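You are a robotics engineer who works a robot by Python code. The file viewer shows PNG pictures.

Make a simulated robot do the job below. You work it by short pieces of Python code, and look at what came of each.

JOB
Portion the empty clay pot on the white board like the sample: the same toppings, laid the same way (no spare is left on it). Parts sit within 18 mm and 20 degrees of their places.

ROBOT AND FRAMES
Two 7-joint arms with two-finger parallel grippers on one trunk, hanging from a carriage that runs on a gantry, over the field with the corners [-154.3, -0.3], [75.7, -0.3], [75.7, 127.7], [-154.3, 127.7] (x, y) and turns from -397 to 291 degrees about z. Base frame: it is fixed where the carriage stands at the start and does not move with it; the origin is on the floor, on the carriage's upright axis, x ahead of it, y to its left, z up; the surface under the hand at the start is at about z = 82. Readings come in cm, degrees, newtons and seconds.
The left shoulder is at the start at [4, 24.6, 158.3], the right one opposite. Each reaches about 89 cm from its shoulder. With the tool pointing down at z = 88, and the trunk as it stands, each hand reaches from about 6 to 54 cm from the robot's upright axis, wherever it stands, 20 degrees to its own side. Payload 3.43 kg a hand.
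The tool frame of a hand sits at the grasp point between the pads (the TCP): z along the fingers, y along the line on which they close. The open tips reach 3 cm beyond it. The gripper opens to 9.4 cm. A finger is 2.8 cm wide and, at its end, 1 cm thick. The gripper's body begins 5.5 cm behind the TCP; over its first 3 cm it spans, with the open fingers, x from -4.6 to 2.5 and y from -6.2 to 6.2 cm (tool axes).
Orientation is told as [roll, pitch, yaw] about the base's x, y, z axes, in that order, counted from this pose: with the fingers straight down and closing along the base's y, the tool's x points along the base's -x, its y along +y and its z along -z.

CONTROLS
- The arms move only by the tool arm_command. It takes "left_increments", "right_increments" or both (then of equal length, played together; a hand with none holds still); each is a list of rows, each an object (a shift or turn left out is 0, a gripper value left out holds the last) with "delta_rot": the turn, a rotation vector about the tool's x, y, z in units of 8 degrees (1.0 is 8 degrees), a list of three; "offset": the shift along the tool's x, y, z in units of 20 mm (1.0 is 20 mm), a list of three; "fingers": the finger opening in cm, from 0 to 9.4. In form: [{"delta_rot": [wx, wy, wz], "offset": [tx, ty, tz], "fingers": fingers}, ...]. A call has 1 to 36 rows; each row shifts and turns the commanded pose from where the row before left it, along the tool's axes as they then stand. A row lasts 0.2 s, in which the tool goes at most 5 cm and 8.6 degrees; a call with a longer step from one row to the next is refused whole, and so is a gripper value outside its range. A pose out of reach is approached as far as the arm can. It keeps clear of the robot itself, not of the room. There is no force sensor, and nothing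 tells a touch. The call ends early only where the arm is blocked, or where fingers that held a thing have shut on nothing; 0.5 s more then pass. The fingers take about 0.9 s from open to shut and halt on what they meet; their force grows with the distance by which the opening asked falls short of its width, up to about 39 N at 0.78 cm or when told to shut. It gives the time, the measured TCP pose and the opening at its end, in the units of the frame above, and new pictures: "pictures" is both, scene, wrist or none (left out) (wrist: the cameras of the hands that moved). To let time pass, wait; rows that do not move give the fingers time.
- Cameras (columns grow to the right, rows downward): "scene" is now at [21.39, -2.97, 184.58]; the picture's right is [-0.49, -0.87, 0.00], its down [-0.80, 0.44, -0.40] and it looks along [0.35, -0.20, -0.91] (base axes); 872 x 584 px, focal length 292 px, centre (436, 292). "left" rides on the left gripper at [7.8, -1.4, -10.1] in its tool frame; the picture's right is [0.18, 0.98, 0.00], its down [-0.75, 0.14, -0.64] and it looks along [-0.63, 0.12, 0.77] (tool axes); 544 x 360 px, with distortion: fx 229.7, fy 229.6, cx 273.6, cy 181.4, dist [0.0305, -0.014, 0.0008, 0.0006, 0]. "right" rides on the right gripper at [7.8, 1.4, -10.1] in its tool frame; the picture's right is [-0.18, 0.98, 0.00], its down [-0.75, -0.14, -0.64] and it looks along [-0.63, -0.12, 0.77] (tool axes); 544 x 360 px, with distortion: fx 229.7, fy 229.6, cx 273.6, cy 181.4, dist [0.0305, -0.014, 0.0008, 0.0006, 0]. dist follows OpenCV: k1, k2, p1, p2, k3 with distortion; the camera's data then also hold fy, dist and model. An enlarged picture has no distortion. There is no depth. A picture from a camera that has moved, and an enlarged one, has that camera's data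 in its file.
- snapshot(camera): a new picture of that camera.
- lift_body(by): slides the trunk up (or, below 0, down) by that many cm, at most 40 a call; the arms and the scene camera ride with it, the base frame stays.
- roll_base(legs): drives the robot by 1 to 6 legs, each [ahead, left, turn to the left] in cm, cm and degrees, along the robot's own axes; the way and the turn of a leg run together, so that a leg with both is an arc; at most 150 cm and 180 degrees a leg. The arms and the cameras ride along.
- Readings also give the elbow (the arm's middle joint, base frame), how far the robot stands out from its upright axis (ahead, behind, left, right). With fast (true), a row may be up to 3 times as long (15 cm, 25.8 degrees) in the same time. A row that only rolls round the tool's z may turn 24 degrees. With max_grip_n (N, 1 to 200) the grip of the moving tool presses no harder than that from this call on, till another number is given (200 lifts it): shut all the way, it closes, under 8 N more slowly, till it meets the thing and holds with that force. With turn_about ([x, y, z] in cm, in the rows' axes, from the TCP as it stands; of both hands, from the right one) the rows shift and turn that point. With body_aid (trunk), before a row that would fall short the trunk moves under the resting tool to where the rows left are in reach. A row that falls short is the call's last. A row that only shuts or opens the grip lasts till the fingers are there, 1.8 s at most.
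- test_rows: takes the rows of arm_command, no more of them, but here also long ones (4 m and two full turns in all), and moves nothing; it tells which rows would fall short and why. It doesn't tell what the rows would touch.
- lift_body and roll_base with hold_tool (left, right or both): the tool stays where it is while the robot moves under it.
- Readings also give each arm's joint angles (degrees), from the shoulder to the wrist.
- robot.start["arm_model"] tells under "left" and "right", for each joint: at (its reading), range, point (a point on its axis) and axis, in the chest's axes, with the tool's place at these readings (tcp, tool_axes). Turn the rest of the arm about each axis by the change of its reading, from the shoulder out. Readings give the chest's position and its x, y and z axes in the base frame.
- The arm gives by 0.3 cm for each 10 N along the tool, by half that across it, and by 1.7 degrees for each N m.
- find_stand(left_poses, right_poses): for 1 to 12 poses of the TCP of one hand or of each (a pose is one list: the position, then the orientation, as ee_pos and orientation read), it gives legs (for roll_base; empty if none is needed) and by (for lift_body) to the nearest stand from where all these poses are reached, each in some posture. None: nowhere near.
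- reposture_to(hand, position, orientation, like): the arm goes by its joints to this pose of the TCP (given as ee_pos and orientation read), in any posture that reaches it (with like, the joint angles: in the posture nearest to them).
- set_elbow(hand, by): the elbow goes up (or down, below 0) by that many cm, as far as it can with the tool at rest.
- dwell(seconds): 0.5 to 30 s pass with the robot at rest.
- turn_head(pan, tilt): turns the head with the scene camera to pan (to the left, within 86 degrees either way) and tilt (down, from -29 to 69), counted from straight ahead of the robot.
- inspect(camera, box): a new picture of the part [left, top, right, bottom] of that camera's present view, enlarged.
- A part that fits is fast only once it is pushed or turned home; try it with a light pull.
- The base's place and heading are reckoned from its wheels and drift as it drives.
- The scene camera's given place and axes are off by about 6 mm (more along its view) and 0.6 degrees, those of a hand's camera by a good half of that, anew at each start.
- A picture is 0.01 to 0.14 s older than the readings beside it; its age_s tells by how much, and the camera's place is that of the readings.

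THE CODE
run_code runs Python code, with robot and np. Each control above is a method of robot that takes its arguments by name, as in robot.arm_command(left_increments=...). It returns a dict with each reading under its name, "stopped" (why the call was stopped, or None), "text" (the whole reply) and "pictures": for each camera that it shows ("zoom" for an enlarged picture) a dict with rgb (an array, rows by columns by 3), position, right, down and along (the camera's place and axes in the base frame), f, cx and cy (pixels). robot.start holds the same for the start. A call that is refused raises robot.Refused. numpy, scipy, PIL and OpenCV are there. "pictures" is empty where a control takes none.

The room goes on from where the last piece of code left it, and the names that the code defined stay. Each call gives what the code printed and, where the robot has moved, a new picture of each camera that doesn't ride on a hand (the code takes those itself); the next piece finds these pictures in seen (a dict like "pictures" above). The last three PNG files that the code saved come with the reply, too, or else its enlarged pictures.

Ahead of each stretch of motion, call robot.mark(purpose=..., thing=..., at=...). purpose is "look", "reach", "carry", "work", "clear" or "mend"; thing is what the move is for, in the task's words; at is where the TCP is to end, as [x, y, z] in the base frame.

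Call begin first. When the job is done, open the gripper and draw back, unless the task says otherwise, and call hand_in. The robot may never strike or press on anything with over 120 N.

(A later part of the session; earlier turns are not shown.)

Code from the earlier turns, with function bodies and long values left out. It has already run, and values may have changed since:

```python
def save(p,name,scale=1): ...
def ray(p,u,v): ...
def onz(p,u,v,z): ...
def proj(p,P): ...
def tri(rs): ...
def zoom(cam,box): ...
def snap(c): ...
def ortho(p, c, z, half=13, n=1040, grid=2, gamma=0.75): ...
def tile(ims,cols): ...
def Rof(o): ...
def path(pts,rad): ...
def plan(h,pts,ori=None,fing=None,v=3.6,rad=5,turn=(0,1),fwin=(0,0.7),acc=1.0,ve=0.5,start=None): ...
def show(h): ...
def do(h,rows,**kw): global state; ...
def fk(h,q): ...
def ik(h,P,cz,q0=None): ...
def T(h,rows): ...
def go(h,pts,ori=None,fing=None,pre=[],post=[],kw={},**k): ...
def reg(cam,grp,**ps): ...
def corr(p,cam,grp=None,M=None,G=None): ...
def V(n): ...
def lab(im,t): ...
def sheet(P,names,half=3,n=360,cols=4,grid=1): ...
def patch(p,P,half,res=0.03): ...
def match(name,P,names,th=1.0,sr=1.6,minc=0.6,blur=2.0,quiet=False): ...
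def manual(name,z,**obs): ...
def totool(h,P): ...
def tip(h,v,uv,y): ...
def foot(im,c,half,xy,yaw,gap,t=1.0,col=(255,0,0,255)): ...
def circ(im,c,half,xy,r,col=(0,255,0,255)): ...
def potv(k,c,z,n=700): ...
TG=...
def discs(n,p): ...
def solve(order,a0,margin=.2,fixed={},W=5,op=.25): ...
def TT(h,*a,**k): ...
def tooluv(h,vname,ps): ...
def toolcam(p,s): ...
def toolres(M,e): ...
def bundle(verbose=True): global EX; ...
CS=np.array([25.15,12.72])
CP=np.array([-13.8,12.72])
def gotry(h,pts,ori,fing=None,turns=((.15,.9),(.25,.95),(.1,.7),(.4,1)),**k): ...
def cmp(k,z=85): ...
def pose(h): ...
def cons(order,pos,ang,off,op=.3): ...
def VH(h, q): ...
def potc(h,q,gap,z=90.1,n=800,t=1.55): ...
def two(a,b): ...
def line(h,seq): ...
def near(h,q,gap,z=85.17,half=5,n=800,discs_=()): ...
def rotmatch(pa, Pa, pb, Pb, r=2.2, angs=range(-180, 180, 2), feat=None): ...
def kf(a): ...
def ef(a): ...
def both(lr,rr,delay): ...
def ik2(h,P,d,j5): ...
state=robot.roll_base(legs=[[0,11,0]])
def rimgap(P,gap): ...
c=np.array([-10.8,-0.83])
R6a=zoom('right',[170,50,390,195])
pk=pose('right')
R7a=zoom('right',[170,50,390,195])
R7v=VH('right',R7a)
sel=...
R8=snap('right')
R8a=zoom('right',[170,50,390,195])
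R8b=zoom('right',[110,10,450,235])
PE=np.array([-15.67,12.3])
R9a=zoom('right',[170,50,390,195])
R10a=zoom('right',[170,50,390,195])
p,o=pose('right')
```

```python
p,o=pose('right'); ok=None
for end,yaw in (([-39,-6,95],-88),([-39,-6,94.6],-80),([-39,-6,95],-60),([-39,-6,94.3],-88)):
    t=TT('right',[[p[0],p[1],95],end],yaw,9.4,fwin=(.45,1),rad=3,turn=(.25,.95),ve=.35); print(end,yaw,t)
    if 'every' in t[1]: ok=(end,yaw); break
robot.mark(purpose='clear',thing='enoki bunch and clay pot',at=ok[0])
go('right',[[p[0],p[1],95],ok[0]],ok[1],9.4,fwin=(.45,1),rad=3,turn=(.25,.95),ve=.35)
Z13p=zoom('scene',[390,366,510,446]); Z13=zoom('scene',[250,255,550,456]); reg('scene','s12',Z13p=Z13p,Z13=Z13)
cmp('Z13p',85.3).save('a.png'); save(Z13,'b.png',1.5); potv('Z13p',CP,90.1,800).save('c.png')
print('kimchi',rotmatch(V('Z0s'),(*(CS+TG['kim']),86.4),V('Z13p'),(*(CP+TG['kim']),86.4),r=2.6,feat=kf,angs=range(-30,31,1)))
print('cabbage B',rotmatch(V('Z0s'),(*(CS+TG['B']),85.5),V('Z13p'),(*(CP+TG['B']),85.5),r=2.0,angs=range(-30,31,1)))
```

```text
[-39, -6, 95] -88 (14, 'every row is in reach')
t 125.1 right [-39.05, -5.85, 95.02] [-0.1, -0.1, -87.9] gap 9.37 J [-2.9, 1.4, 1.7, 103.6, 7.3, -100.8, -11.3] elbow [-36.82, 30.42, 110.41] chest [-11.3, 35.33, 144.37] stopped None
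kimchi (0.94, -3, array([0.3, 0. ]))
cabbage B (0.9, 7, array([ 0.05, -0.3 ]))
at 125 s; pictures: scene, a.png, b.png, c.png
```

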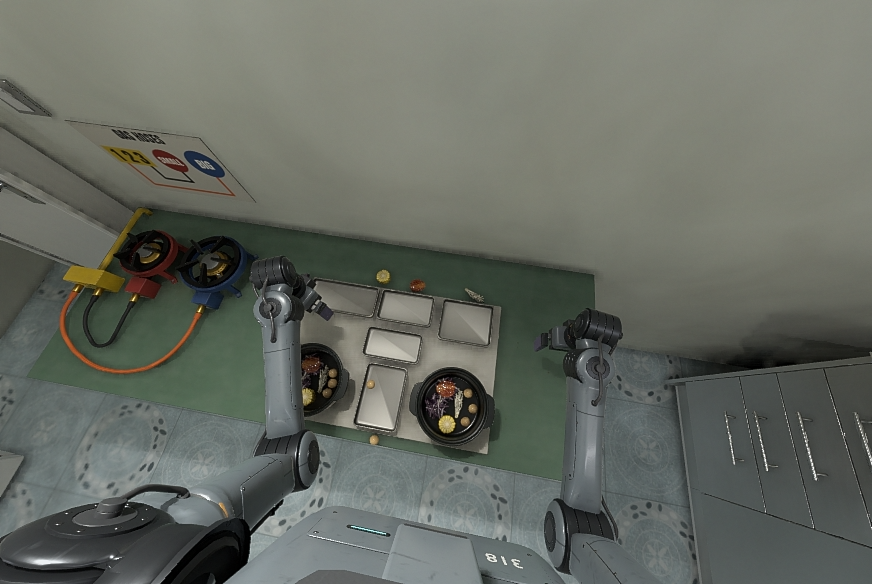

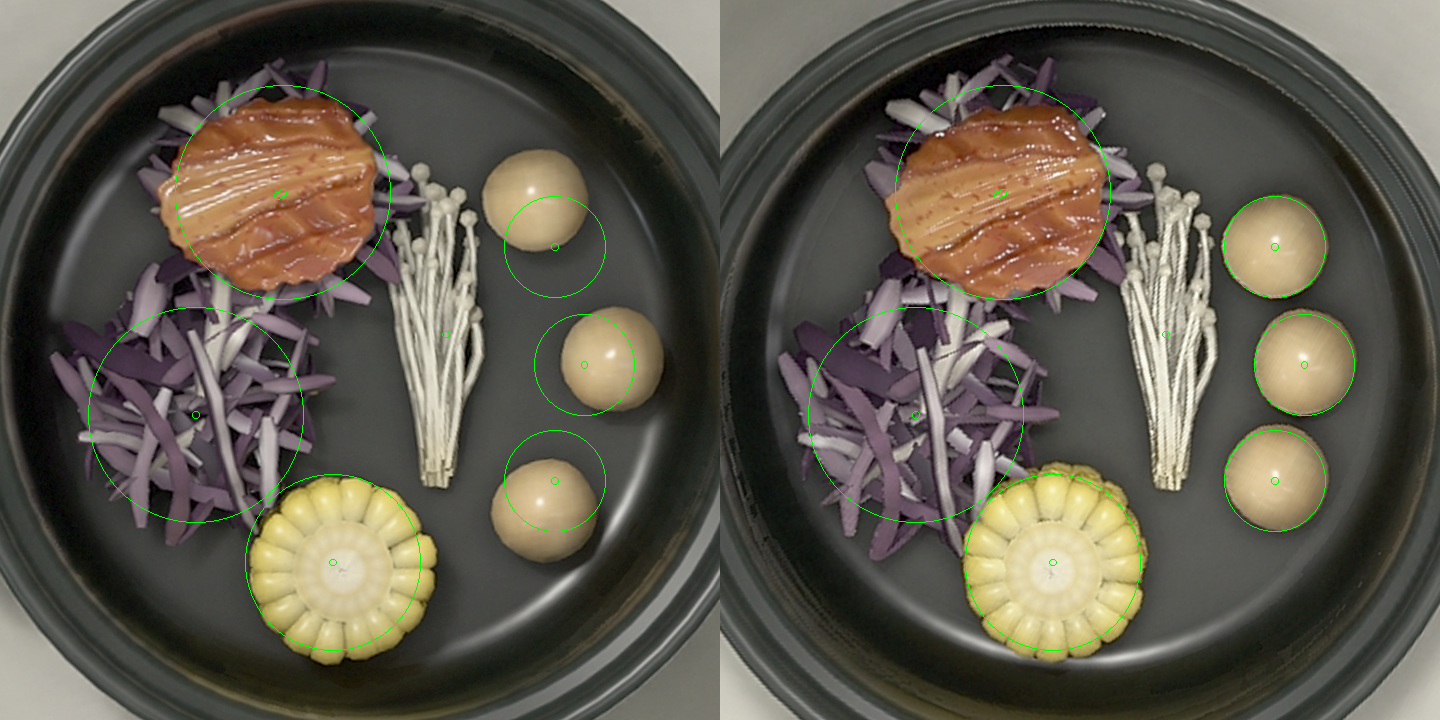

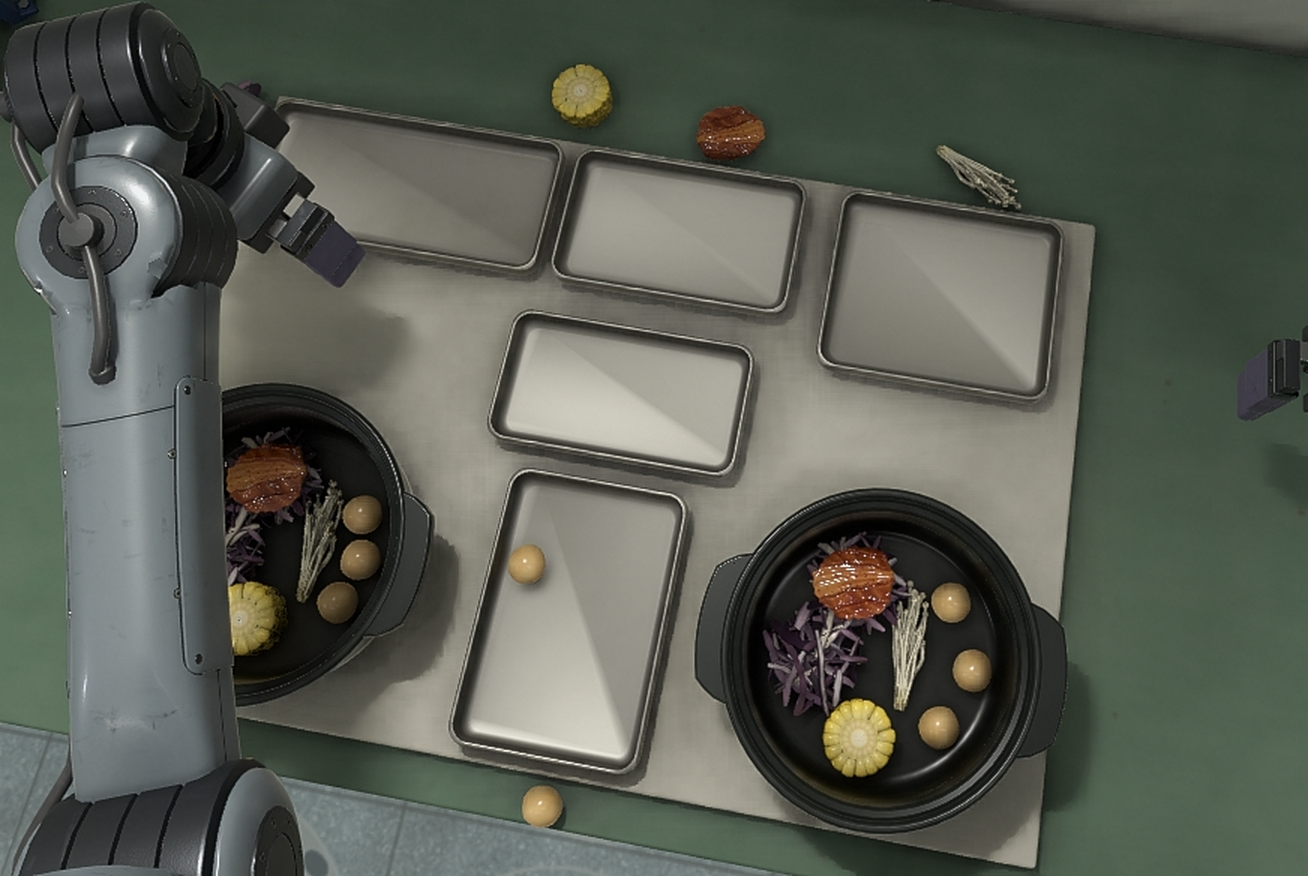

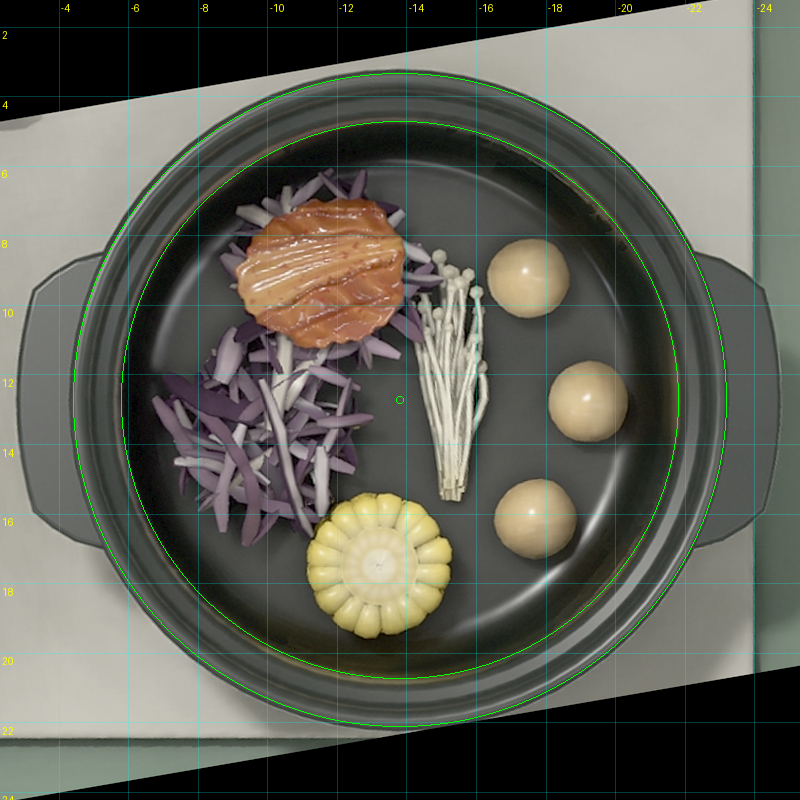

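Request:
hand_in()

```text
Handed in.
```

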